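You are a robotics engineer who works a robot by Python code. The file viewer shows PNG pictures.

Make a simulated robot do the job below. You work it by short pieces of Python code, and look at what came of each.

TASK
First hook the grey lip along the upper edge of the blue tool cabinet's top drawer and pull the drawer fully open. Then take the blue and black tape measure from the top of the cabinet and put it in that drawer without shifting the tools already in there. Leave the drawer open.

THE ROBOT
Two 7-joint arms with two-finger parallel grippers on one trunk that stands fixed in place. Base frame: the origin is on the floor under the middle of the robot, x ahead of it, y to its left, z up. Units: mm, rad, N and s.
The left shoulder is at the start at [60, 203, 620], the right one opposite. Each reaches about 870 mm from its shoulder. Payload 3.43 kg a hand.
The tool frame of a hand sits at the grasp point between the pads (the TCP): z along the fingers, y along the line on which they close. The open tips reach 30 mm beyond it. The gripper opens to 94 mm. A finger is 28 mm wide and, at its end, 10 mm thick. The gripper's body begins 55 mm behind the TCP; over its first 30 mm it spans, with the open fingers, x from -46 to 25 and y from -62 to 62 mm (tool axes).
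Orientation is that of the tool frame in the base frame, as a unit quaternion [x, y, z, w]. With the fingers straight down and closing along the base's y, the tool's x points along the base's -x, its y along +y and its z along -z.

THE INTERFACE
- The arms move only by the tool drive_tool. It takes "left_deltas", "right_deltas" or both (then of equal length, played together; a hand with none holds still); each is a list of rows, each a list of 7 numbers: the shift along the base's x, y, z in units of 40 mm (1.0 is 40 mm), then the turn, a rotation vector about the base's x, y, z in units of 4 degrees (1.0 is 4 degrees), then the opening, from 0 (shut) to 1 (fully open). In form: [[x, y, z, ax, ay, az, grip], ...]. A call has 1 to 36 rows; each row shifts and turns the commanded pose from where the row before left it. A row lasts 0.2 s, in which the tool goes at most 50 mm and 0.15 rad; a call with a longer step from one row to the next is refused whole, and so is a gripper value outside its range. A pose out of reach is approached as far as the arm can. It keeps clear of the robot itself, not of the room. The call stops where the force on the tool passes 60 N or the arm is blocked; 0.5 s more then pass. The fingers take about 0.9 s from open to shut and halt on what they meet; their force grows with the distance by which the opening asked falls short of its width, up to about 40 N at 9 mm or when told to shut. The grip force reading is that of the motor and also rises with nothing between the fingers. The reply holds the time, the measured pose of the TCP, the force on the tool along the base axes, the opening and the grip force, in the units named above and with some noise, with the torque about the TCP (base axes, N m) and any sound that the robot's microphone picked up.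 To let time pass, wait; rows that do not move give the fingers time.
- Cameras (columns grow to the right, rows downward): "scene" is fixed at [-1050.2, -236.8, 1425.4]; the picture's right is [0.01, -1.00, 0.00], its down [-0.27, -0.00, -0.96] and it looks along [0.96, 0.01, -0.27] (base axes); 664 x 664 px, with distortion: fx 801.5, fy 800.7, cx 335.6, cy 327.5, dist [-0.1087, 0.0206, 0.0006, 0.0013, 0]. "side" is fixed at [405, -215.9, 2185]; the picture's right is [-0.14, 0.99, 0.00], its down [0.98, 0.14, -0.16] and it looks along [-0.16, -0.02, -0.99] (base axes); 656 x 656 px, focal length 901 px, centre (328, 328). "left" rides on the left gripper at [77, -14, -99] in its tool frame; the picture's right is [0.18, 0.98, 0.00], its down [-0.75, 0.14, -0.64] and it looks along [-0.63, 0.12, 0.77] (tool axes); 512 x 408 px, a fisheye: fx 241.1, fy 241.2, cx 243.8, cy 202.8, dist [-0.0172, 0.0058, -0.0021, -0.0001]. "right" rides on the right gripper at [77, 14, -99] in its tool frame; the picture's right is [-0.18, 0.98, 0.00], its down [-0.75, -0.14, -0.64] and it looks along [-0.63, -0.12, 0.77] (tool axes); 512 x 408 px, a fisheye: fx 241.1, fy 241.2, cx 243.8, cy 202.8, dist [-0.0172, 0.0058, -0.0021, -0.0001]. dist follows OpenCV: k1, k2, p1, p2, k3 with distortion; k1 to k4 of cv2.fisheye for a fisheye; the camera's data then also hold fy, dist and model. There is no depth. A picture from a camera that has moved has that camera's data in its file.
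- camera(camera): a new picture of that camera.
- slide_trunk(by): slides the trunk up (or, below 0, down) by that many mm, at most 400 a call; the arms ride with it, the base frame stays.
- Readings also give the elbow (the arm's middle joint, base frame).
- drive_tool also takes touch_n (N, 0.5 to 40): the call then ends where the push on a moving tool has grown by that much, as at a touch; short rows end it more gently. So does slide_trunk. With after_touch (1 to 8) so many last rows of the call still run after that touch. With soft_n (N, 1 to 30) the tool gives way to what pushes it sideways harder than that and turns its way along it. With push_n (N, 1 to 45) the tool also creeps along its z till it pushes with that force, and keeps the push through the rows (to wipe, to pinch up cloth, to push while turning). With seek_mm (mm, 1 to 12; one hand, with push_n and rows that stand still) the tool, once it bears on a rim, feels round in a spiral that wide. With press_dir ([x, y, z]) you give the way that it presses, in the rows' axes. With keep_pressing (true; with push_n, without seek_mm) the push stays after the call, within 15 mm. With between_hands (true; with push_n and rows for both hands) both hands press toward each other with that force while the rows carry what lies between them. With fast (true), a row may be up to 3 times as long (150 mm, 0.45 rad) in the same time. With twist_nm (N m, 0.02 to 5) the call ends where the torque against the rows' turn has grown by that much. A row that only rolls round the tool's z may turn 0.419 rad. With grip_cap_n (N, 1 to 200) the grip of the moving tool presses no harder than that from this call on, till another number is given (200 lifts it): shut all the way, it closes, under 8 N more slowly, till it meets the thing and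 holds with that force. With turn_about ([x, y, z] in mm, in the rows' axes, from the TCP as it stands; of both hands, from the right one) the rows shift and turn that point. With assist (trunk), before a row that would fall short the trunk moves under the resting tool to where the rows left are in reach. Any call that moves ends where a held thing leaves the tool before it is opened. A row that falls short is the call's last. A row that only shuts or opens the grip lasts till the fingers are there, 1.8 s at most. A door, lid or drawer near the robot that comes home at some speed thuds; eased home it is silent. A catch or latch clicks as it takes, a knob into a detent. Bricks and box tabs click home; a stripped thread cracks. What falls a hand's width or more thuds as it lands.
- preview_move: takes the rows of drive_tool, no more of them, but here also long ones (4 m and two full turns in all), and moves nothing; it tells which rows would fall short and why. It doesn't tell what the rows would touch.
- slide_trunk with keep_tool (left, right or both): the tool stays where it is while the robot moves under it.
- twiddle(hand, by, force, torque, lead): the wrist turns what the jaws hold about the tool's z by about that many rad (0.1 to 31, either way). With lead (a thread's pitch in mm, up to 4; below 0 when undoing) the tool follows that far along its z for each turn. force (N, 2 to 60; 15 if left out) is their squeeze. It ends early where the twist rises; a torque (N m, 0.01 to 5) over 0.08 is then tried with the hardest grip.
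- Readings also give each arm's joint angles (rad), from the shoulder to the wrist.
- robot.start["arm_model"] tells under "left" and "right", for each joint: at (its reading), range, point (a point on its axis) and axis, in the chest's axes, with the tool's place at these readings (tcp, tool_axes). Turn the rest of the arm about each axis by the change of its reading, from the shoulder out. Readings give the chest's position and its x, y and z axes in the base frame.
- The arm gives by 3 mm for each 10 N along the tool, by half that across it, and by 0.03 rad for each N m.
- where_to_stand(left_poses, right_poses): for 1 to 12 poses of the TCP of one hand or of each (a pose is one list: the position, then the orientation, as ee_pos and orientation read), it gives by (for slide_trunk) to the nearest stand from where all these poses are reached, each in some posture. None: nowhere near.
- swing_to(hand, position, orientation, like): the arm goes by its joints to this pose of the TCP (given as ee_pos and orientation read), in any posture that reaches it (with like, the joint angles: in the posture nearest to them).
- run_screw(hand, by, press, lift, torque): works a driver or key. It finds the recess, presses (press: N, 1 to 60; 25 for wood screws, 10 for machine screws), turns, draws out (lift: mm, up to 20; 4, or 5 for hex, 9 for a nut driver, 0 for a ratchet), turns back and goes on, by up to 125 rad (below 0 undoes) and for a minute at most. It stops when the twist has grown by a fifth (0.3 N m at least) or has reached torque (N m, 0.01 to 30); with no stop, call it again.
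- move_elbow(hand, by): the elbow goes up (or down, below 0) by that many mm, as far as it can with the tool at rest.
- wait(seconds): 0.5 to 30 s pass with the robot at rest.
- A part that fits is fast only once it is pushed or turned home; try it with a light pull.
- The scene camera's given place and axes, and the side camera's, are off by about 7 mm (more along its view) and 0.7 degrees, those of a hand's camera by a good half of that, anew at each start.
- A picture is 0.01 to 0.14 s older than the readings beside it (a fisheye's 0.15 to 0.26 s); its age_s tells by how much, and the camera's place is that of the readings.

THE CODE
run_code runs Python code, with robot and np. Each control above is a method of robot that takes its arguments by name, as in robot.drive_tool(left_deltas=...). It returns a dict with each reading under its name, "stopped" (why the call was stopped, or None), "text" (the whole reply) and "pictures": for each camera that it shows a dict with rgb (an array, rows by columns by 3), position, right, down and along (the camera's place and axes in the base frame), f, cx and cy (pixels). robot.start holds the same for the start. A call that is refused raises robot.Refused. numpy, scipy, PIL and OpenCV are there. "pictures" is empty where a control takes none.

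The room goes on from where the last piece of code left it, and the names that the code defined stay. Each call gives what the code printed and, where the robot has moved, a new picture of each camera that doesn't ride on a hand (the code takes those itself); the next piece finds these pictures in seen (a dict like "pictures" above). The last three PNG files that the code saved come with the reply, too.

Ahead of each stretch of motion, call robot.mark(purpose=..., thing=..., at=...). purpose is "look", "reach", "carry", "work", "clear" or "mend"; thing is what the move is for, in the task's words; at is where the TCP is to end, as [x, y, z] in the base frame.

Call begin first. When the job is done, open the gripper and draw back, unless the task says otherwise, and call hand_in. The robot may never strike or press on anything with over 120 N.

Request:
begin()

```text
The code runs in /workdir/runs/start0.
time: 0.0
left_ee_pos: [424.6, 203.2, 856.6]
left_orientation: [0.0, 1.0, 0.0, 0.0]
left_force: [0.3, 0.6, 0.0]
left_ft_torque: [0.03, 0.01, 0.02]
left_width: 94.3
left_grasp_force: 0.0
left_joint angles: [-0.377, 0.143, 0.023, 1.283, -0.337, 1.841, 0.33]
left_elbow: [140.5, 288.6, 946.1]
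right_ee_pos: [424.8, -203.5, 857.0]
right_orientation: [0.001, 1.0, 0.0, 0.0]
right_force: [-1.6, 0.1, 0.7]
right_ft_torque: [-0.01, -0.01, -0.01]
right_width: 93.9
right_grasp_force: 0.0
right_joint angles: [-0.154, 0.148, 0.291, 1.281, -0.374, 1.855, 0.367]
right_elbow: [140.4, -295.5, 941.1]
trunk travel left (down, up): [-175.0, 75.0]
chest position: [1.3, -0.0, 618.9]
chest axes: [[1.0, 0.0, -0.0019], [0.0, 1.0, 0.0], [0.0019, 0.0, 1.0]]
at 0 s; pictures: scene, side
```

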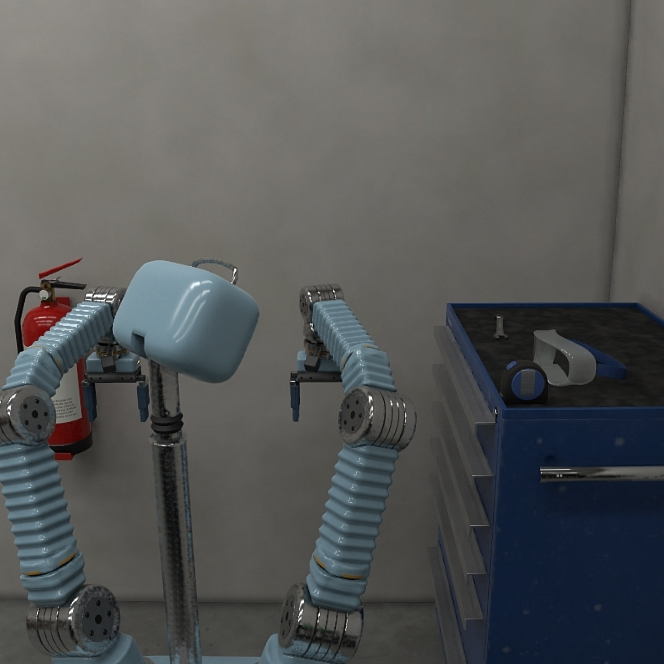

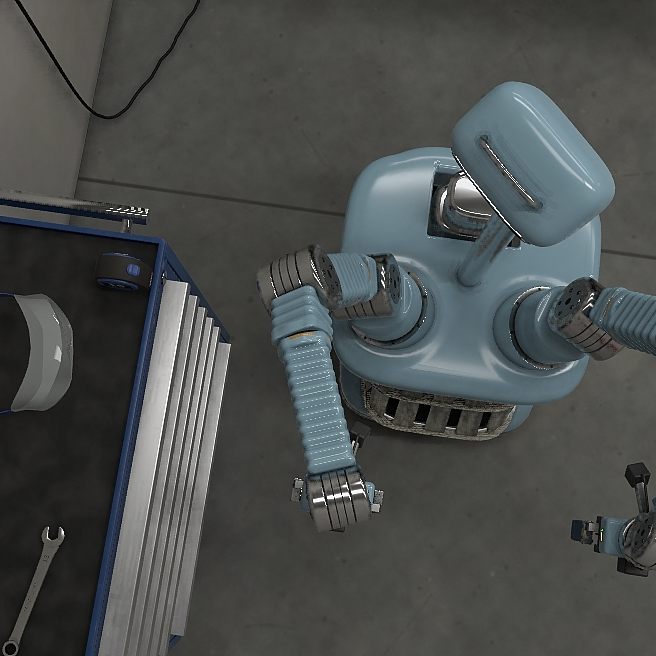

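```python
from PIL import Image
import cv2
print(robot.start.keys())
for k,v in robot.start.items():
    if k not in ('pictures','text'): print(k, v)
P=robot.start['pictures']
for k,v in P.items():
    print(k,{a:b for a,b in v.items() if a!='rgb'})
def crop(img,box,s,name):
    im=Image.fromarray(img).crop(box); im=im.resize((int(im.width*s),int(im.height*s)),Image.LANCZOS); im.save(name)
crop(P['scene']['rgb'],(400,270,664,664),3.5,'a.png')
crop(P['side']['rgb'],(0,170,280,656),2.8,'b.png')
r=robot.camera(camera='right')
Image.fromarray(r['pictures']['right']['rgb']).resize((1024,816),Image.LANCZOS).save('c.png')
print({a:b for a,b in r['pictures']['right'].items() if a!='rgb'})
```

```text
dict_keys(['stopped', 'text', 'time', 'left_ee_pos', 'left_orientation', 'left_force', 'left_ft_torque', 'left_width', 'left_grasp_force', 'left_joint angles', 'left_elbow', 'right_ee_pos', 'right_orientation', 'right_force', 'right_ft_torque', 'right_width', 'right_grasp_force', 'right_joint angles', 'right_elbow', 'trunk travel left (down, up)', 'chest position', 'chest axes', 'pictures', 'arm_model'])
stopped None
time 0.0
left_ee_pos [424.6, 203.2, 856.6]
left_orientation [0.0, 1.0, 0.0, 0.0]
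left_force [0.3, 0.6, 0.0]
left_ft_torque [0.03, 0.01, 0.02]
left_width 94.3
left_grasp_force 0.0
left_joint angles [-0.377, 0.143, 0.023, 1.283, -0.337, 1.841, 0.33]
left_elbow [140.5, 288.6, 946.1]
right_ee_pos [424.8, -203.5, 857.0]
right_orientation [0.001, 1.0, 0.0, 0.0]
right_force [-1.6, 0.1, 0.7]
right_ft_torque [-0.01, -0.01, -0.01]
right_width 93.9
right_grasp_force 0.0
right_joint angles [-0.154, 0.148, 0.291, 1.281, -0.374, 1.855, 0.367]
right_elbow [140.4, -295.5, 941.1]
trunk travel left (down, up) [-175.0, 75.0]
chest position [1.3, -0.0, 618.9]
chest axes [[1.0, 0.0, -0.0019], [0.0, 1.0, 0.0], [0.0019, 0.0, 1.0]]
arm_model {'left': {'at': [-0.37786, 0.14329, 0.02251, 1.28264, -0.33772, 1.84115, 0.32987], 'range': [[-2.25147, 2.25147], [-1.46608, 2.05949], [-2.56563, 2.56563], [0.03491, 2.56563], [-2.86234, 2.86234], [-2.00713, 2.00713], [-3.00197, 3.00197]], 'point': [[59.1, 147.3, -150.9], [58.8, 202.8, 1.2], [72.3, 232.7, 98.8], [137.0, 287.3, 326.5], [224.5, 270.1, 387.1], [420.7, 202.9, 445.1], [420.9, 202.9, 375.1]], 'axis': [[-0.0018, 0.3429, 0.9394], [0.3695, 0.8731, -0.318], [-0.1308, -0.29, -0.9481], [0.3902, 0.864, -0.3181], [-0.911, 0.3121, -0.2696], [0.3239, 0.9461, 0.0009], [-0.0028, 0.0, 1.0]], 'slides': [False, False, False, False, False, False, False], 'tcp': [421.3, 202.9, 240.1], 'tool_axes': [[-1.0, 0.0, -0.0028], [0.0, 1.0, 0.0], [0.0028, 0.0, -1.0]]}, 'right': {'at': [-0.15324, 0.14853, 0.29217, 1.28055, -0.37263, 1.85528, 0.36582], 'range': [[-2.25147, 2.25147], [-1.46608, 2.05949], [-2.56563, 2.56563], [0.03491, 2.56563], [-2.86234, 2.86234], [-2.00713, 2.00713], [-3.00197, 3.00197]], 'point': [[59.1, -147.3, -150.9], [58.8, -202.8, 1.2], [73.7, -235.5, 97.7], [141.0, -295.4, 323.4], [227.5, -276.6, 384.7], [420.6, -203.0, 445.7], [420.8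, -202.9, 375.7]], 'axis': [[0.0018, 0.3429, -0.9394], [-0.1532, 0.9284, 0.3386], [0.1445, -0.3179, 0.9371], [-0.4282, 0.8336, 0.3488], [0.8961, 0.3418, 0.2833], [-0.3563, 0.9344, -0.0004], [0.0028, 0.0006, -1.0]], 'slides': [False, False, False, False, False, False, False], 'tcp': [421.2, -202.8, 240.7], 'tool_axes': [[-1.0, 0.0015, -0.0028], [0.0015, 1.0, 0.0006], [0.0028, 0.0006, -1.0]]}}
scene {'position': array([-1050.2,  -236.8,  1425.4]), 'right': array([ 0.0115, -0.9999,  0.    ]), 'down': array([-0.2726, -0.0031, -0.9621]), 'along': array([ 0.962 ,  0.011 , -0.2727]), 'f': 801.5, 'cx': 335.6, 'cy': 327.5, 'fy': 800.7, 'dist': array([-0.1087,  0.0206,  0.0006,  0.0013,  0.    ]), 'model': 'radial', 'age_s': 0.124}
right {'position': array([ 348.8, -189.2,  956.7]), 'right': array([1.864e-01, 9.824e-01, 9.000e-04]), 'down': array([ 0.7544, -0.1437,  0.6406]), 'along': array([ 0.6294, -0.1187, -0.7679]), 'f': 241.1, 'cx': 243.8, 'cy': 202.8, 'fy': 241.2, 'dist': array([-0.0172,  0.0058, -0.0021, -0.0001]), 'model': 'fisheye', 'age_s': 0.257}
left {'position': array([346.8, 189.9, 956.2]), 'right': array([-0.1841,  0.9829,  0.0014]), 'down': array([0.7536, 0.1403, 0.6422]), 'along': array([ 0.631 ,  0.1193, -0.7665]), 'f': 241.1, 'cx': 243.8, 'cy': 202.8, 'fy': 241.2, 'dist': array([-0.0172,  0.0058, -0.0021, -0.0001]), 'model': 'fisheye', 'age_s': 0.211}
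side {'position': array([ 405. , -215.9, 2185. ]), 'right': array([-0.1415,  0.9899,  0.    ]), 'down': array([ 0.9766,  0.1396, -0.1634]), 'along': array([-0.1617, -0.0231, -0.9866]), 'f': 901.2, 'cx': 328.0, 'cy': 328.0, 'age_s': 0.086}
{'position': array([ 348.8, -189.2,  956.7]), 'right': array([1.864e-01, 9.824e-01, 9.000e-04]), 'down': array([ 0.7544, -0.1437,  0.6406]), 'along': array([ 0.6294, -0.1187, -0.7679]), 'f': 241.1, 'cx': 243.8, 'cy': 202.8, 'fy': 241.2, 'dist': array([-0.0172,  0.0058, -0.0021, -0.0001]), 'model': 'fisheye', 'age_s': 0.257}
at 0 s; pictures: a.png, b.png, c.png
```

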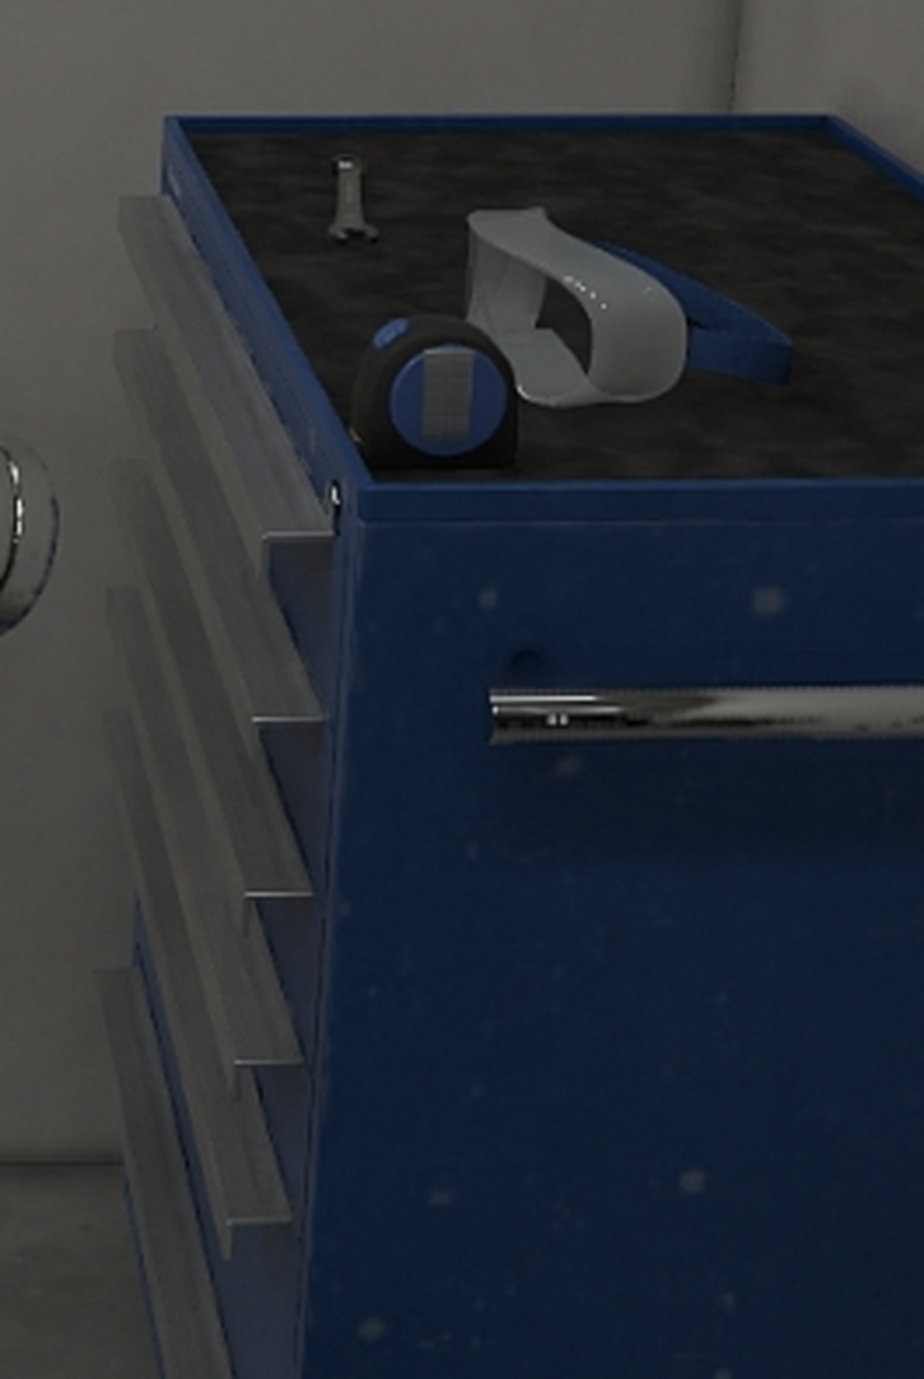

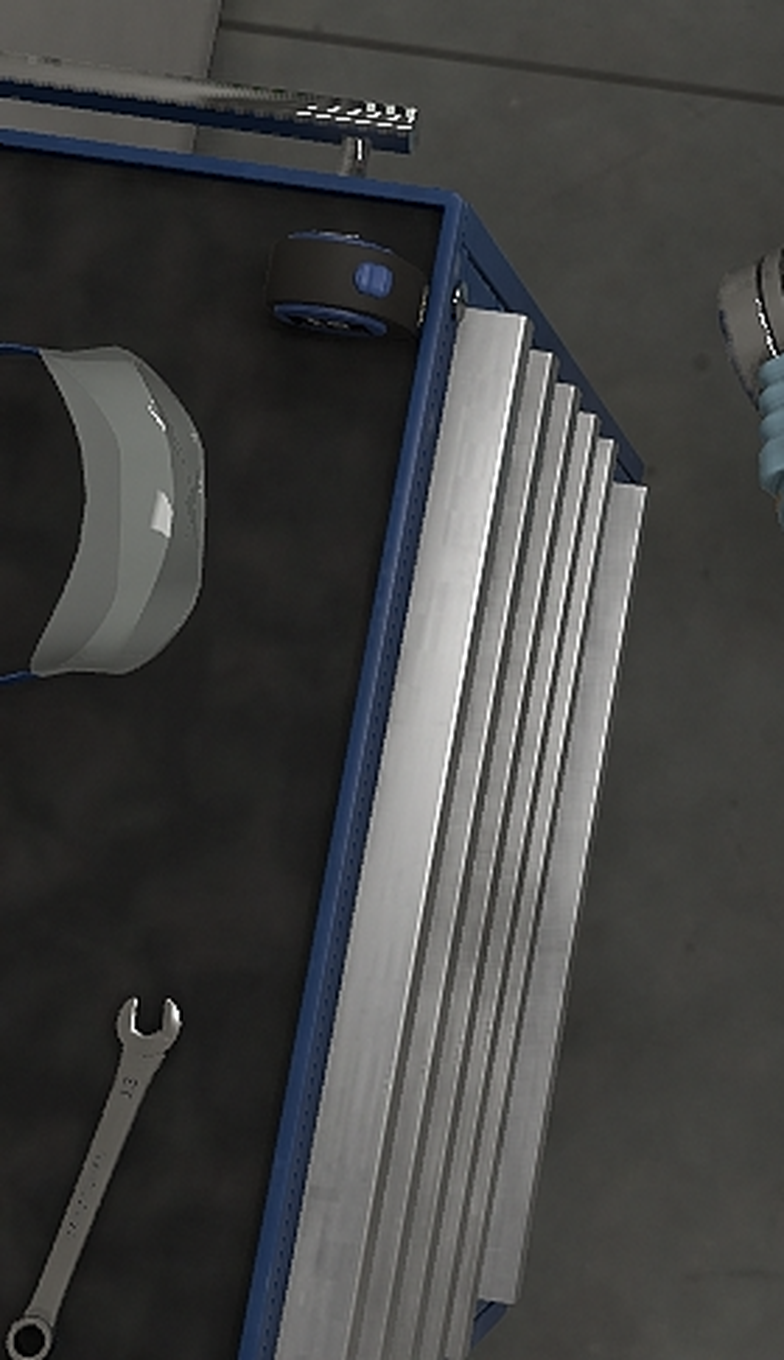

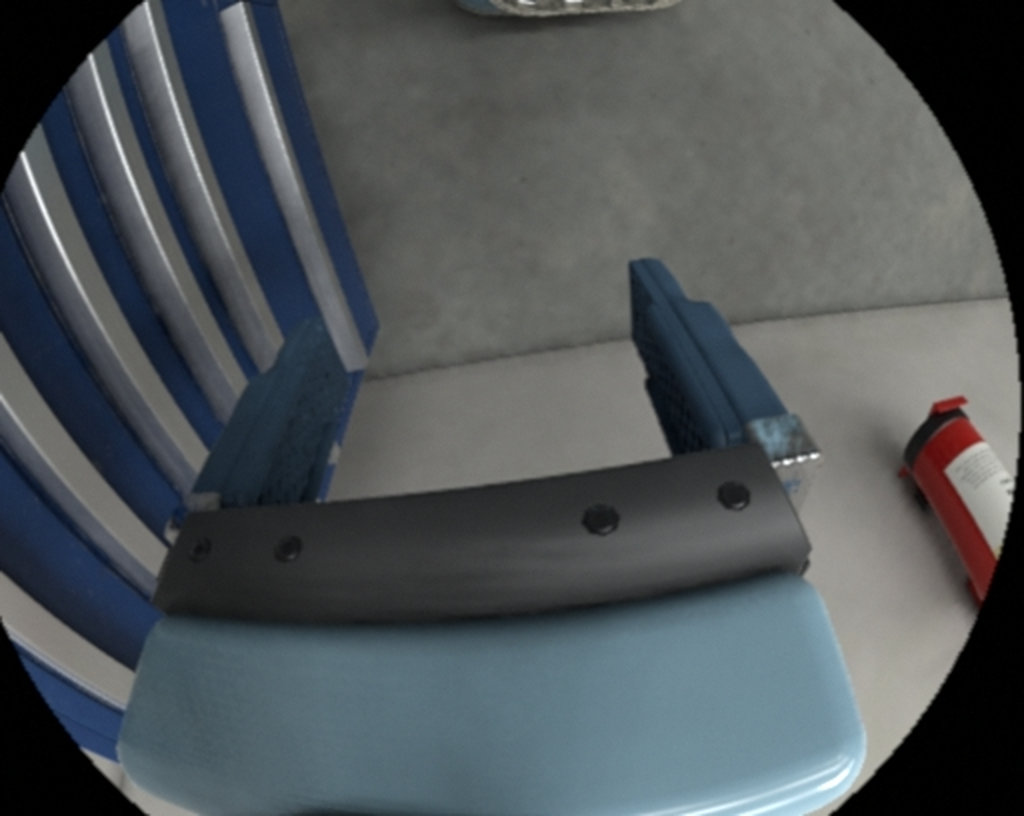

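```python
def ray(c,u,v):
    fx=c['f'];fy=c.get('fy',fx)
    K=np.array([[fx,0,c['cx']],[0,fy,c['cy']],[0,0,1.]])
    m=c.get('model')
    if m=='fisheye':
        x=(u-c['cx'])/fx;y=(v-c['cy'])/fy; td=np.hypot(x,y); k=c['dist']; t=td
        for i in range(20):
            t=td/(1+k[0]*t**2+k[1]*t**4+k[2]*t**6+k[3]*t**8)
        d=np.array([x/td*np.sin(t),y/td*np.sin(t),np.cos(t)])
    elif m=='radial':
        p=cv2.undistortPoints(np.array([[[u,v]]],float),K,np.array(c['dist']))[0,0]; d=np.array([p[0],p[1],1])
    else:
        d=np.array([(u-c['cx'])/fx,(v-c['cy'])/fy,1])
    w=d[0]*c['right']+d[1]*c['down']+d[2]*c['along']
    return np.array(c['position'],float),w/np.linalg.norm(w)
def proj(c,p):
    q=np.array(p,float)-c['position']; d=np.array([q@c['right'],q@c['down'],q@c['along']])
    fx=c['f'];fy=c.get('fy',fx); m=c.get('model')
    if m=='fisheye':
        r=np.hypot(d[0],d[1]);t=np.arctan2(r,d[2]);k=c['dist']
        td=t*(1+k[0]*t**2+k[1]*t**4+k[2]*t**6+k[3]*t**8)
        return np.array([c['cx']+fx*td*d[0]/r,c['cy']+fy*td*d[1]/r])
    x,y=d[0]/d[2],d[1]/d[2]
    if m=='radial':
        k1,k2,p1,p2,k3=c['dist'];r2=x*x+y*y;s=1+k1*r2+k2*r2*r2+k3*r2**3
        x,y=x*s+2*p1*x*y+p2*(r2+2*x*x),y*s+p1*(r2+2*y*y)+2*p2*x*y
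    return np.array([c['cx']+fx*x,c['cy']+fy*y])
def tri(*rs):
    A=np.zeros((3,3));b=np.zeros(3)
    for o,d in rs:
        M=np.eye(3)-np.outer(d,d);A+=M;b+=M@o
    p=np.linalg.solve(A,b)
    return p.round(1),[round(float(np.linalg.norm(np.cross(p-o,d))),1) for o,d in rs]
def onplane(r,ax,val):
    o,d=r;t=(val-o[ax])/d[ax];return (o+t*d).round(1)
from PIL import ImageDraw
def zoom(img,box,s,name,gamma=0.7,step=10,pts=None):
    a=(255*(img/255.)**gamma).astype(np.uint8)
    im=Image.fromarray(a).crop(box); im=im.resize((int(im.width*s),int(im.height*s)),Image.BICUBIC)
    d=ImageDraw.Draw(im)
    for u in range((box[0]//step+1)*step,box[2],step):
        x=(u-box[0]+.5)*s; d.line([x,0,x,8],fill='yellow'); d.text((x+2,8),str(u),fill='yellow')
    for v in range((box[1]//step+1)*step,box[3],step):
        y=(v-box[1]+.5)*s; d.line([0,y,8,y],fill='yellow'); d.text((10,y-5),str(v),fill='yellow')
    for p in (pts if pts is not None else []):
        x=(p[0]-box[0]+.5)*s;y=(p[1]-box[1]+.5)*s; d.ellipse([x-3,y-3,x+3,y+3],outline='red')
    im.save(name)
zoom(P['scene']['rgb'],(455,350,565,460),9,'a.png',0.55)
zoom(P['side']['rgb'],(85,215,245,365),6,'b.png')
zoom(P['scene']['rgb'],(420,290,520,390),9,'c.png',0.55)
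```

```text
at 0 s; pictures: a.png, b.png, c.png
```

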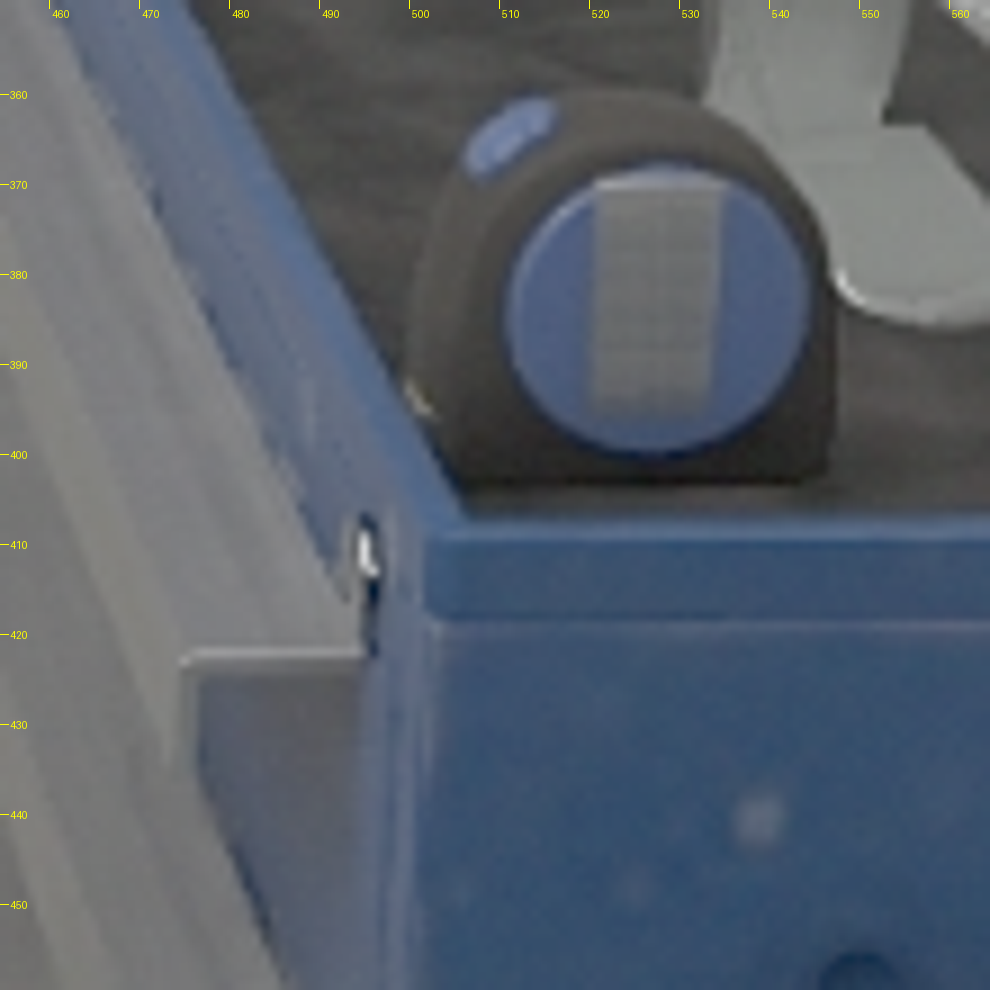

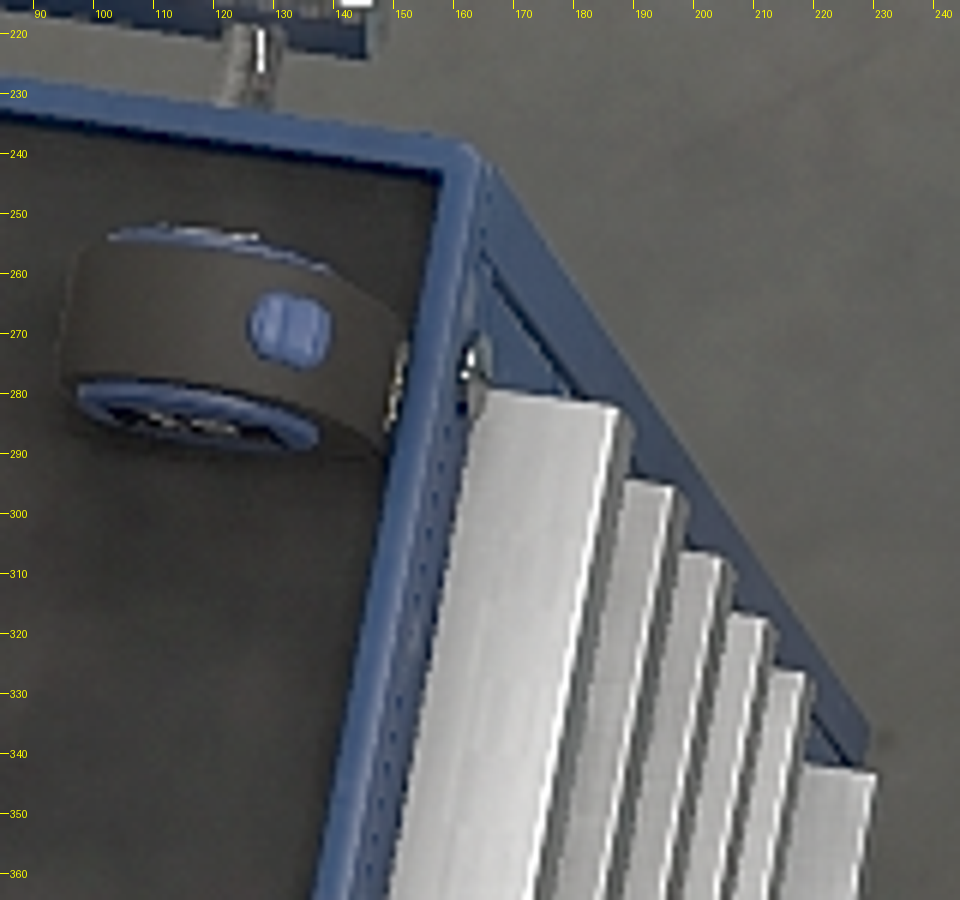

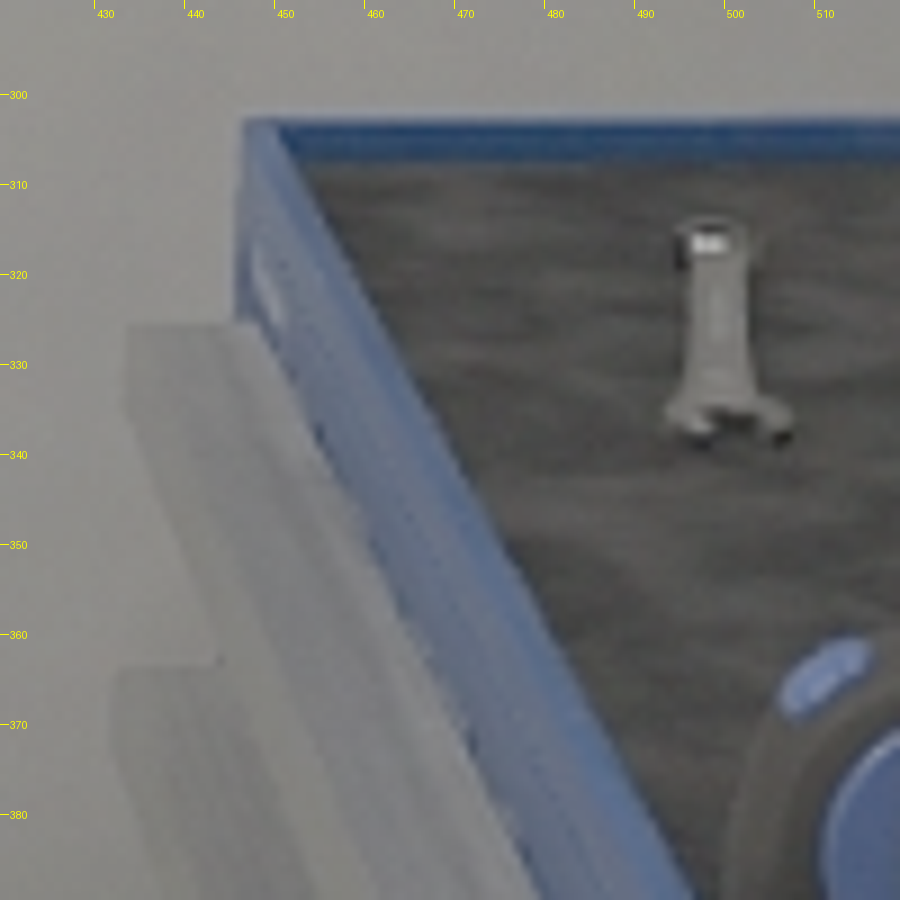

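```python
S=P['scene'];T=P['side']
def t2(a,b): return tri(ray(S,*a),ray(T,*b))
print('corner top',t2((501.5,409),(163.5,238.5)))
print('lip outer',t2((474.5,422.3),(187.5,282.5)))
print('lip inner',t2((495.5,422),(165,279.5)))
print('lip2 outer',t2((400+253/3.5,270+719/3.5),(197,295.3)))
print('lip3 outer',t2((400+246/3.5,270+894/3.5),(205.3,307.3)))
print('lip4 outer',t2((400+236/3.5,270+1062/3.5),(212.5,317.5)))
print('lip5 outer',t2((400+228/3.5,270+1221/3.5),(218.6,326.5)))
print('button',t2((511,365),(133,269.5)))
print('wrench ring',t2((498.5,316.5),(28/2.8,170+1338/2.8)))
print('wrench jaw',t2((500.5,336),(150/2.8,170+1035/2.8)))
print('lock',t2((495,411),(163,275)))
zoom(P['side']['rgb'],(60,540,220,656),6,'b.png')
zoom(P['scene']['rgb'],(455,400,535,540),7,'a.png',0.5)
zoom(r['pictures']['right']['rgb'],(0,0,256,408),3,'c.png',0.7,step=20)
```

```text
corner top (array([ 112.9, -485.6,  965.3]), [3.8, 3.8])
lip outer (array([ 161.5, -451.6,  922.4]), [2.4, 2.4])
lip inner (array([ 161.7, -485.1,  922.7]), [1.5, 1.5])
lip2 outer (array([ 160.7, -452.2,  827. ]), [1.9, 1.9])
lip3 outer (array([ 161.4, -453. ,  732.3]), [0.9, 0.9])
lip4 outer (array([ 161.6, -453.2,  637.3]), [0.9, 0.9])
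lip5 outer (array([ 161.7, -454.1,  542.9]), [0.7, 0.7])
button (array([ 172.8, -507.9, 1017.4]), [2.6, 2.6])
wrench ring (array([ 680. , -587.4,  963.2]), [5.9, 5.9])
wrench jaw (array([ 537.7, -562.3,  958.7]), [2.6, 2.6])
lock (array([ 159.7, -483.7,  942.9]), [2.4, 2.4])
at 0 s; pictures: b.png, a.png, c.png
```

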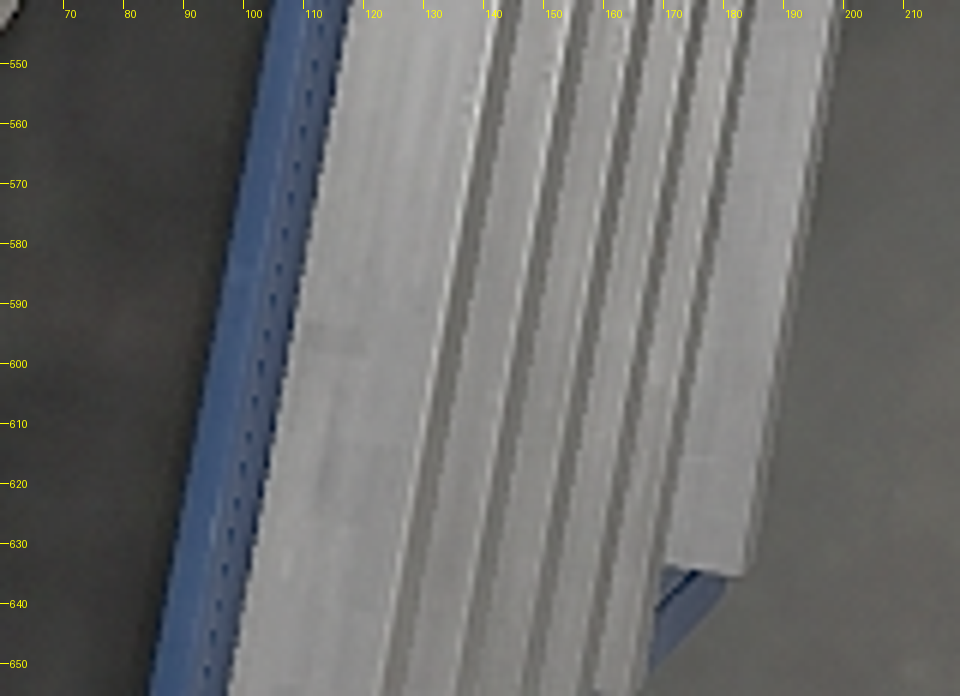

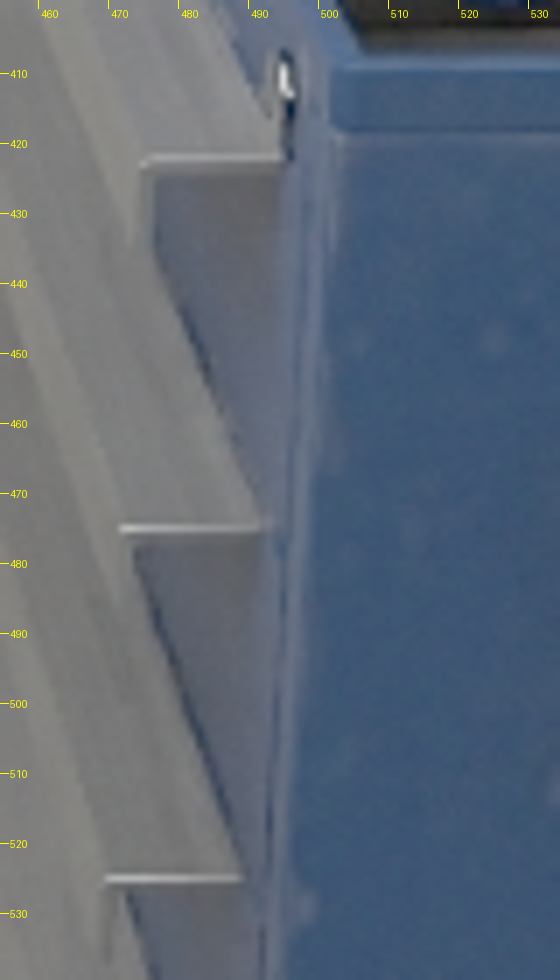

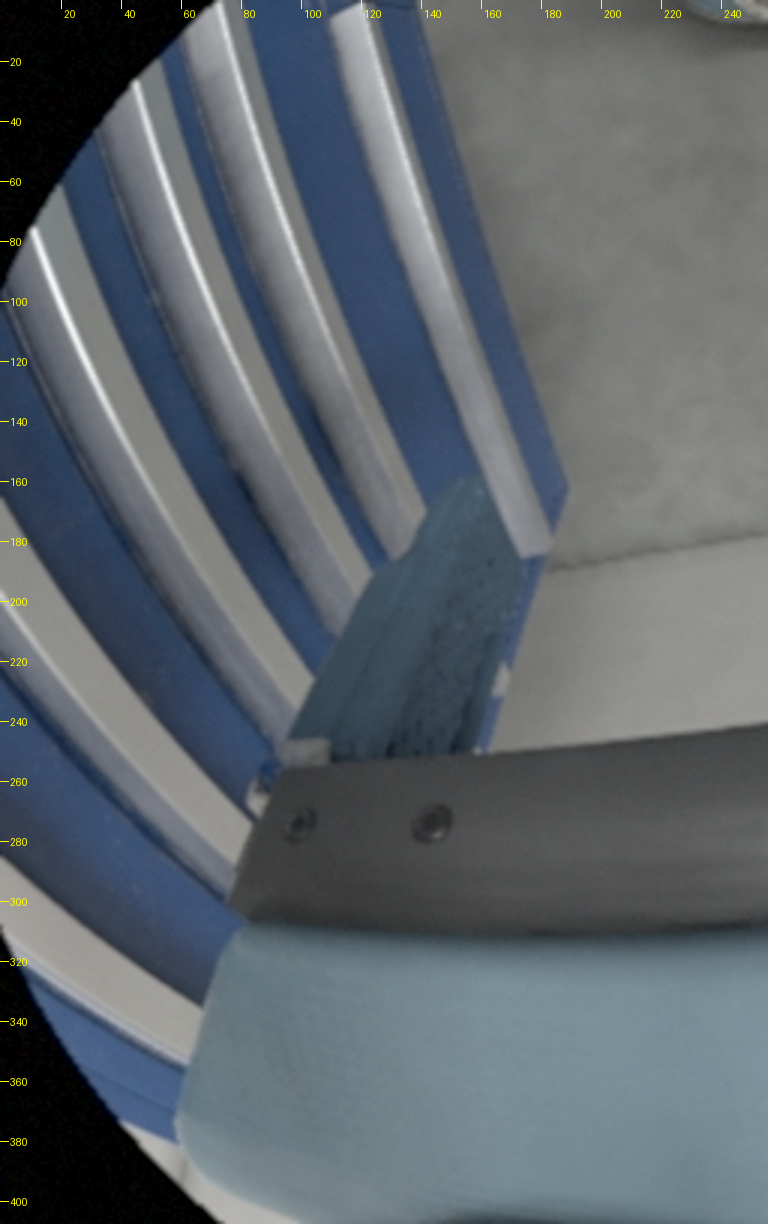

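```python
from scipy.spatial.transform import Rotation as R
from scipy.optimize import least_squares
print('flange bottom',onplane(ray(S,474,435),0,161.5), 'flange inner',onplane(ray(S,476.5,430),0,161.5))
print('far lip outer',onplane(ray(S,433.5,325.7),2,922.4),'far flange bottom',onplane(ray(S,433.2,334.5),0,795))
print('far corner',onplane(ray(S,446.8,302.8),2,965.3),'far back corner',onplane(ray(S,400+830/3.5,270+115/3.5),2,965.3))
print('lip edge side',[onplane(ray(T,*p),2,922.4) for p in [(187.5,282.5),(175,365),(143.5,540),(124,655)]])
print('lip root side',[onplane(ray(T,*p),2,922.4) for p in [(165,279.5),(149,365),(117.3,540),(97.5,655)]])
print('drawer front corner',onplane(ray(T,164.5,256.5),2,922.4))
print('lip6 far',t2((400+97/3.5,270+970/3.5),(184,635.3)))
AM=robot.start['arm_model']
CH0=np.array(robot.start['chest position'])
CA=np.array(robot.start['chest axes'])
def fk(h,q,dz=0):
    m=AM[h];Rm=np.eye(3);t=np.zeros(3);pts=[];axs=[]
    for i in range(7):
        p=np.array(m['point'][i]);a=np.array(m['axis'][i]);a=a/np.linalg.norm(a)
        pts.append(Rm@p+t);axs.append(Rm@a)
        Ri=R.from_rotvec(a*(q[i]-m['at'][i])).as_matrix()
        t=t+Rm@(p-Ri@p);Rm=Rm@Ri
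    tcp=Rm@np.array(m['tcp'])+t;Rt=Rm@np.array(m['tool_axes']).T
    B=CA.T;o=CH0+[0,0,dz]
    return B@tcp+o,B@Rt,np.array(pts)@B.T+o,np.array(axs)@B.T
for h in('left','right'):
    p,Rt,pts,_=fk(h,robot.start[h+'_joint angles']);print(p.round(1),Rt.round(3),pts.round(0))
def ik(h,p,Rt,q0,dz=0,elbow=None,we=0.02):
    rg=np.array(AM[h]['range'])
    def f(q):
        a,b,pts,_=fk(h,q,dz)
        e=[a-p,300*R.from_matrix(b@Rt.T).as_rotvec()]
        e.append(we*(pts[3]-elbow) if elbow is not None else 1.0*(q-q0))
        return np.concatenate(e)
    s=least_squares(f,np.clip(q0,rg[:,0]+.031,rg[:,1]-.031),bounds=(rg[:,0]+.03,rg[:,1]-.03))
    return s.x,np.linalg.norm(s.fun[:6]),fk(h,s.x,dz)[2]
R0=R.from_quat([0,1,0,0])
def Rhook(a): return R.from_euler('x',-(90+a),degrees=True)*R0
def Rtape(t,yaw=-90): return R.from_euler('z',yaw,degrees=True)*R.from_euler('y',-t,degrees=True)*R0
print(Rhook(50).as_matrix().round(2),Rtape(35).as_matrix().round(2))
np.set_printoptions(suppress=True,linewidth=160)
for dz in (0,75):
  for t in (25,35,45,55):
    for z in (990,1070):
        for el in ([-100,-330,950],[0,-200,1030]):
            q,e,pts=ik('right',np.array([172,-530,z]),Rtape(t).as_matrix(),np.array(robot.start['right_joint angles']),dz,np.array(el))
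            print(dz,t,z,round(e,1),q.round(2),pts[3].round(0))
```

```text
flange bottom [ 161.5 -449.6  899.5] flange inner [ 161.5 -453.2  908.4]
far lip outer [ 742.2 -443.7  922.4] far flange bottom [ 795.  -449.8  885.6]
far corner [ 790.6 -478.9  965.3] far back corner [ 799.  -939.5  965.3]
lip edge side [array([ 161.2, -454. ,  922.4]), array([ 281. , -451.6,  922.4]), array([ 524.5, -453.5,  922.4]), array([ 676.2, -453.1,  922.4])]
lip root side [array([ 161.4, -486.6,  922.4]), array([ 286.2, -487.9,  922.4]), array([ 529.6, -489. ,  922.4]), array([ 681.3, -488.3,  922.4])]
drawer front corner [ 128.1 -493.1  922.4]
lip6 far (array([ 749.6, -452.2,  333. ]), [1.2, 1.2])
[423.  202.9 858.1] [[-1.    -0.     0.001]
 [-0.     1.    -0.001]
 [-0.001 -0.001 -1.   ]] [[  60.  147.  468.]
 [  60.  203.  620.]
 [  74.  233.  718.]
 [ 139.  287.  945.]
 [ 226.  270. 1006.]
 [ 423.  203. 1063.]
 [ 423.  203.  993.]]
[ 423.  -203.2  858.8] [[-1.     0.003  0.002]
 [ 0.003  1.    -0.001]
 [-0.002 -0.001 -1.   ]] [[  60. -147.  468.]
 [  60. -203.  620.]
 [  75. -235.  716.]
 [ 143. -295.  942.]
 [ 229. -277. 1003.]
 [ 423. -203. 1064.]
 [ 423. -203.  994.]]
[[-1.    0.    0.  ]
 [ 0.   -0.77 -0.64]
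 [-0.   -0.64  0.77]] [[-0.    1.    0.  ]
 [ 0.82  0.   -0.57]
 [-0.57 -0.   -0.82]]
0 25 990 0.1 [ 0.32 -0.28  0.01  0.99 -0.82  1.98  0.74] [   3. -301.  946.]
0 25 990 0.0 [ 1.22 -0.33  0.34  0.99 -0.38  1.81  0.49] [  44. -244.  962.]
0 25 1070 32.0 [ 1.97 -0.29  0.59  0.57 -0.01  1.98  0.23] [ 106. -267.  956.]
0 25 1070 32.0 [ 1.98 -0.29  0.59  0.57 -0.    1.98  0.23] [ 106. -267.  956.]
0 35 990 0.0 [-0.05 -0.38 -0.06  1.19 -1.12  1.96  0.9 ] [ -32. -323.  930.]
0 35 990 0.0 [ 1.12 -0.44  0.31  1.19 -0.48  1.61  0.56] [  20. -211.  963.]
0 35 1070 1.2 [ 1.99 -0.23  0.8   0.42 -0.21  1.98  0.27] [ 106. -283.  953.]
0 35 1070 1.0 [ 2.05 -0.24  0.77  0.42 -0.14  1.98  0.25] [ 109. -282.  952.]
0 45 990 0.0 [-0.04 -0.45  0.    1.37 -1.24  1.86  0.98] [ -57. -318.  923.]
0 45 990 0.0 [ 1.04 -0.54  0.3   1.37 -0.61  1.43  0.65] [  -4. -186.  959.]
0 45 1070 0.1 [ 0.17 -0.23  0.21  0.84 -1.3   1.98  0.68] [  18. -306.  947.]
0 45 1070 0.0 [ 1.22 -0.35  0.49  0.84 -0.63  1.7   0.49] [  46. -235.  963.]
0 55 990 0.0 [-0.05 -0.52  0.03  1.54 -1.37  1.78  1.05] [ -78. -316.  915.]
0 55 990 0.0 [ 0.98 -0.62  0.3   1.54 -0.77  1.26  0.77] [ -27. -167.  952.]
0 55 1070 0.0 [-0.01 -0.34  0.15  1.11 -1.45  1.89  0.81] [ -19. -314.  937.]
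0 55 1070 0.0 [ 1.07 -0.47  0.41  1.11 -0.75  1.48  0.6 ] [  13. -203.  962.]
75 25 990 0.0 [-0.22 -0.48 -0.25  1.42 -1.    1.94  1.05] [ -63. -347.  983.]
75 25 990 0.0 [ 1.06 -0.47  0.2   1.42 -0.39  1.55  0.59] [   7. -209. 1036.]
75 25 1070 0.1 [ 0.41 -0.27  0.05  0.95 -0.79  1.98  0.7 ] [  10. -297. 1023.]
75 25 1070 0.0 [ 1.17 -0.31  0.34  0.95 -0.42  1.84  0.5 ] [  43. -251. 1036.]
75 35 990 0.0 [-0.19 -0.54 -0.17  1.56 -1.13  1.87  1.11] [ -81. -342.  978.]
75 35 990 0.0 [ 1.01 -0.56  0.21  1.56 -0.52  1.39  0.68] [ -13. -186. 1032.]
75 35 1070 0.1 [-0.06 -0.37 -0.06  1.16 -1.13  1.98  0.89] [ -28. -324. 1006.]
75 35 1070 0.0 [ 1.07 -0.43  0.3   1.16 -0.52  1.64  0.57] [  17. -219. 1037.]
75 45 990 0.0 [-0.18 -0.59 -0.11  1.71 -1.26  1.8   1.18] [ -97. -339.  970.]
75 45 990 0.0 [ 0.96 -0.63  0.23  1.71 -0.67  1.24  0.8 ] [ -33. -167. 1025.]
75 45 1070 0.0 [-0.21 -0.44 -0.05  1.34 -1.33  1.95  0.99] [ -52. -338.  992.]
75 45 1070 0.0 [ 1.   -0.52  0.29  1.34 -0.65  1.46  0.67] [  -7. -194. 1033.]
75 55 990 0.0 [-0.18 -0.64 -0.08  1.85 -1.41  1.75  1.25] [-111. -337.  963.]
75 55 990 0.0 [ 0.91 -0.7   0.24  1.85 -0.86  1.11  0.95] [ -52. -153. 1018.]
75 55 1070 0.0 [-0.2  -0.51 -0.01  1.52 -1.45  1.87  1.05] [ -72. -337.  984.]
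75 55 1070 0.0 [ 0.93 -0.6   0.29  1.52 -0.8   1.3   0.79] [ -30. -175. 1027.]
at 0 s; pictures: none, as the robot has not moved
```

```python
def hook_tcp(a,U,w=94,x=420):
    a=np.radians(a);d=np.array([0,-np.cos(a),np.sin(a)]);n=np.array([0,np.sin(a),np.cos(a)])
    return np.array([x,U[0],U[1]])-30*d+w/2*n
qL=np.array(robot.start['left_joint angles'])
for dz in (0,75):
  for a in (45,55):
    for x in (400,455):
      for dy in (0,200,400):
        p=hook_tcp(a,(-472,915),x=x)+[0,dy,0]
        for el in ([150,200,1000],[300,400,700]):
            q,e,pts=ik('left',p,Rhook(a).as_matrix(),np.array([-.5,.5,0,1,1.5,1,0]),dz,np.array(el))
            print(dz,a,p.round(0),round(e,1),q.round(2),pts[3].round(0))
def mkrows(p0,R0_,wps):
    # wps: list of (pos,Rot,grip,n)
    rows=[];p=np.array(p0,float);Rc=R0_
    for pos,Rn,g,n in wps:
        dp=(np.array(pos)-p)/n/40;dr=np.degrees((Rn*Rc.inv()).as_rotvec())/n/4
        rows+=[[*map(float,dp),*map(float,dr),float(g)]]*n
        p=np.array(pos,float);Rc=Rn
    return rows
pl=hook_tcp(50,(-472,915))
rows=mkrows(robot.start['left_ee_pos'],R0,[(pl+[0,60,-40],Rhook(50),1,20),(pl,Rhook(50),1,3),(pl+[0,400,0],Rhook(50),1,10)])
pv=robot.preview_move(left_deltas=rows);print(pv)
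```

```text
0 45 [ 400. -418.  927.] 0.2 [-0.98  1.08 -0.    1.06  2.55  1.15 -1.03] [239.  -2. 833.]
0 45 [ 400. -418.  927.] 0.2 [-0.51  1.37  1.15  1.06  1.84  0.69 -1.44] [339.  38. 738.]
0 45 [ 400. -218.  927.] 0.1 [-0.89  0.6  -0.19  1.81  2.47  1.52 -0.98] [205. 135. 926.]
0 45 [ 400. -218.  927.] 0.1 [ 0.1   1.15  1.37  1.81  2.    0.72 -1.63] [379. 244. 746.]
0 45 [400. -18. 927.] 0.0 [-1.17  0.36 -0.95  2.13  2.29  1.87 -0.68] [142. 200. 955.]
0 45 [400. -18. 927.] 0.0 [ 0.73  1.12  1.7   2.13  1.73  0.59 -1.26] [312. 423. 702.]
0 45 [ 455. -418.  927.] 0.3 [-0.92  1.22 -0.03  0.78  2.47  1.08 -0.86] [264. -17. 791.]
0 45 [ 455. -418.  927.] 0.3 [-0.57  1.42  1.13  0.78  1.56  0.69 -1.1 ] [330.  16. 726.]
0 45 [ 455. -218.  927.] 0.1 [-0.83  0.69 -0.22  1.62  2.43  1.51 -0.87] [233. 120. 907.]
0 45 [ 455. -218.  927.] 0.1 [ 0.08  1.18  1.32  1.62  1.78  0.7  -1.38] [382. 235. 739.]
0 45 [455. -18. 927.] 0.0 [-0.91  0.45 -0.75  1.94  2.29  1.86 -0.62] [186. 190. 941.]
0 45 [455. -18. 927.] 0.0 [ 0.67  1.11  1.6   1.94  1.52  0.65 -1.02] [323. 408. 708.]
0 55 [ 400. -416.  917.] 0.2 [-0.99  1.19  0.01  0.96  2.65  1.31 -1.08] [244. -26. 802.]
0 55 [ 400. -416.  917.] 0.2 [-0.58  1.45  1.12  0.96  1.82  0.9  -1.43] [330.  11. 718.]
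0 55 [ 400. -216.  917.] 0.1 [-0.88  0.69 -0.15  1.78  2.57  1.71 -1.04] [221. 111. 911.]
0 55 [ 400. -216.  917.] 0.1 [ 0.03  1.2   1.28  1.78  1.96  0.96 -1.65] [385. 220. 735.]
0 55 [400. -16. 917.] 0.0 [-0.9   0.38 -0.59  2.16  2.37  1.98 -0.8 ] [172. 206. 946.]
0 55 [400. -16. 917.] 0.0 [ 0.67  1.11  1.56  2.15  1.81  0.88 -1.39] [323. 408. 708.]
0 55 [ 455. -416.  917.] 0.4 [-0.93  1.35 -0.03  0.62  2.6   1.19 -0.91] [267. -40. 751.]
0 55 [ 455. -416.  917.] 0.4 [-0.65  1.51  1.1   0.62  1.61  0.89 -1.11] [313. -16. 703.]
0 55 [ 455. -216.  917.] 0.1 [-0.82  0.78 -0.18  1.6   2.55  1.67 -0.93] [248.  99. 890.]
0 55 [ 455. -216.  917.] 0.1 [ 0.02  1.23  1.24  1.6   1.81  0.93 -1.44] [388. 212. 728.]
0 55 [455. -16. 917.] 0.0 [-0.79  0.5  -0.56  1.96  2.41  1.98 -0.69] [207. 187. 932.]
0 55 [455. -16. 917.] 0.0 [ 0.61  1.11  1.48  1.96  1.67  0.9  -1.21] [333. 393. 711.]
75 45 [ 400. -418.  927.] 0.1 [-0.93  1.15  0.04  1.17  2.54  1.3  -1.13] [255.  -8. 886.]
75 45 [ 400. -418.  927.] 0.2 [-0.41  1.57  1.3   1.17  1.67  0.68 -1.56] [361.  42. 745.]
75 45 [ 400. -218.  927.] 0.1 [-0.8   0.71 -0.13  1.89  2.43  1.67 -1.11] [237. 118. 979.]
75 45 [ 400. -218.  927.] 0.1 [ 0.17  1.4   1.39  1.89  1.86  0.67 -1.76] [400. 243. 737.]
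75 45 [400. -18. 927.] 0.0 [-0.78  0.42 -0.56  2.22  2.16  1.98 -0.92] [ 195.  207. 1013.]
75 45 [400. -18. 927.] 0.0 [ 0.78  1.34  1.62  2.22  1.56  0.55 -1.32] [324. 426. 699.]
75 45 [ 455. -418.  927.] 0.2 [-0.88  1.26  0.    0.92  2.48  1.23 -0.98] [276. -17. 850.]
75 45 [ 455. -418.  927.] 0.2 [-0.45  1.59  1.3   0.92  1.42  0.69 -1.24] [353.  27. 742.]
75 45 [ 455. -218.  927.] 0.1 [-0.75  0.79 -0.16  1.71  2.4   1.65 -1.  ] [261. 109. 959.]
75 45 [ 455. -218.  927.] 0.1 [ 0.16  1.41  1.38  1.71  1.62  0.65 -1.48] [401. 238. 734.]
75 45 [455. -18. 927.] 0.0 [-0.69  0.53 -0.54  2.03  2.19  1.98 -0.81] [228. 192. 996.]
75 45 [455. -18. 927.] 0.0 [ 0.72  1.34  1.57  2.03  1.33  0.6  -1.07] [334. 412. 704.]
75 55 [ 400. -416.  917.] 0.2 [-0.94  1.27  0.04  1.05  2.62  1.45 -1.15] [258. -32. 852.]
75 55 [ 400. -416.  917.] 0.2 [-0.47  1.64  1.28  1.05  1.6   0.9  -1.51] [348.  15. 727.]
75 55 [ 400. -216.  917.] 0.1 [-0.8   0.81 -0.09  1.84  2.51  1.86 -1.15] [254.  93. 959.]
75 55 [ 400. -216.  917.] 0.1 [ 0.12  1.45  1.32  1.84  1.76  0.9  -1.73] [404. 219. 724.]
75 55 [400. -16. 917.] 0.1 [-0.29  0.48  0.04  2.22  2.11  1.98 -1.12] [242. 249. 984.]
75 55 [400. -16. 917.] 0.0 [ 0.72  1.33  1.48  2.22  1.61  0.83 -1.45] [336. 410. 703.]
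75 55 [ 455. -416.  917.] 0.3 [-0.89  1.4   0.01  0.76  2.58  1.35 -1.01] [277. -41. 809.]
75 55 [ 455. -416.  917.] 0.3 [-0.54  1.67  1.28  0.76  1.42  0.91 -1.23] [335.  -4. 725.]
75 55 [ 455. -216.  917.] 0.1 [-0.75  0.89 -0.13  1.66  2.5   1.82 -1.04] [276.  86. 938.]
75 55 [ 455. -216.  917.] 0.1 [ 0.11  1.46  1.31  1.66  1.61  0.88 -1.51] [404. 215. 722.]
75 55 [455. -16. 917.] 0.1 [-0.33  0.57 -0.06  2.03  2.15  1.98 -0.99] [266. 231. 971.]
75 55 [455. -16. 917.] 0.0 [ 0.67  1.33  1.45  2.03  1.47  0.85 -1.25] [345. 397. 705.]
{'stopped': None, 'text': 'left hand would fall short: row 17, 18, 19, 20, 21, 22, 23 (row 17: the arm would meet the other arm; short by 20.0 mm and 0.087 rad; another posture of the arm reaches the last pose; with assist the robot looks for a place from which the rows are in reach)', 'left hand would fall short': 'row 17, 18, 19, 20, 21, 22, 23 (row 17: the arm would meet the other arm; short by 20.0 mm and 0.087 rad; another posture of the arm reaches the last pose; with assist the robot looks for a place from which the rows are in reach)', 'pictures': {}}
at 0 s; pictures: scene, side
```

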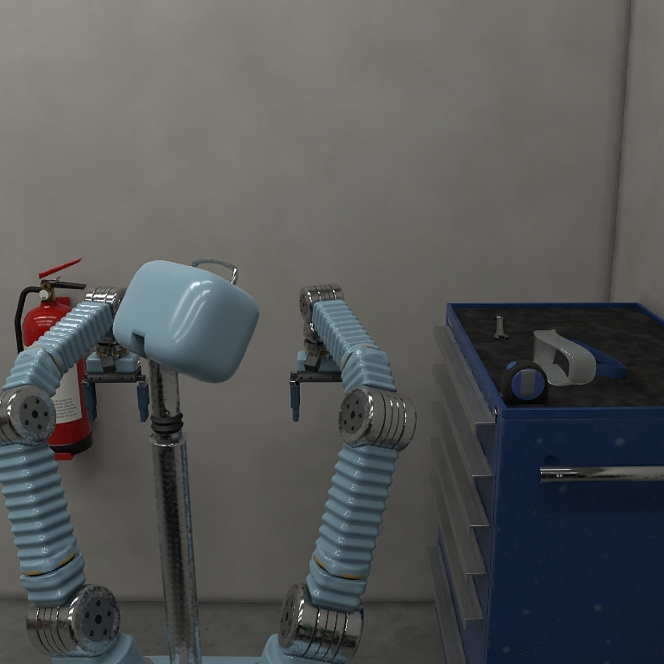

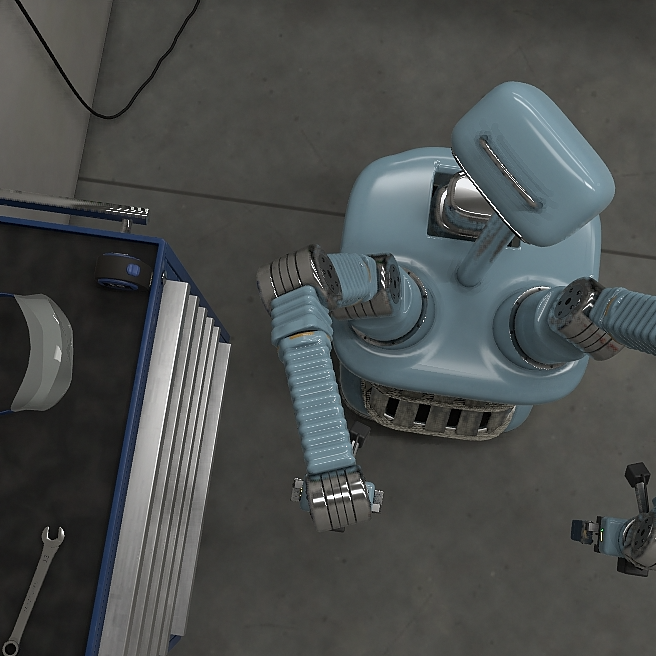

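```python
tape=np.array([171,-532,990.])
def axis(Rr): return Rr.as_matrix()[:,2]
for t in (40,45,50):
    Rt=Rtape(t); wait=tape-100*axis(Rt)
    pl=hook_tcp(45,(-472,915))
    L=mkrows(robot.start['left_ee_pos'],R0,[(pl+[0,70,-50],Rhook(45),1,21),(pl,Rhook(45),1,3),(pl+[0,400,0],Rhook(45),1,10)])
    mid=np.array([330,-300,1020.])
    Rr=mkrows(robot.start['right_ee_pos'],R0,[(mid,Rtape(t/2,-45),1,8),(wait,Rt,1,8),(wait,Rt,1,18)])
    print(t,wait,robot.preview_move(left_deltas=L,right_deltas=Rr)['text'])
    print(robot.where_to_stand(left_poses=[[*pl,*Rhook(45).as_quat()],[*(pl+[0,400,0]),*Rhook(45).as_quat()]],right_poses=[[*wait,*Rt.as_quat()],[*tape,*Rt.as_quat()],[*(tape+[0,0,60]),*Rt.as_quat()]])['text'])
```

```text
40 [ 171.         -467.72123903 1066.60444431] right hand would fall short: row 8, 16 (row 8: joint 6 at its end (1 is at the shoulder); short by 9.0 mm and 0.035 rad; another posture of the arm reaches the last pose; with assist the robot looks for a place from which the rows are in reach)
by: None
45 [ 171.         -461.28932188 1060.71067812] right hand would fall short: row 16 (row 16: joint 1, 3 at its end (1 is at the shoulder); short by 21.0 mm and 0.07 rad; another posture of the arm reaches the last pose; with assist the robot looks for a place from which the rows are in reach)
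by: None
50 [ 171.         -455.39555569 1054.27876097] every row is in reach
by: None
at 0 s; pictures: scene, side
```

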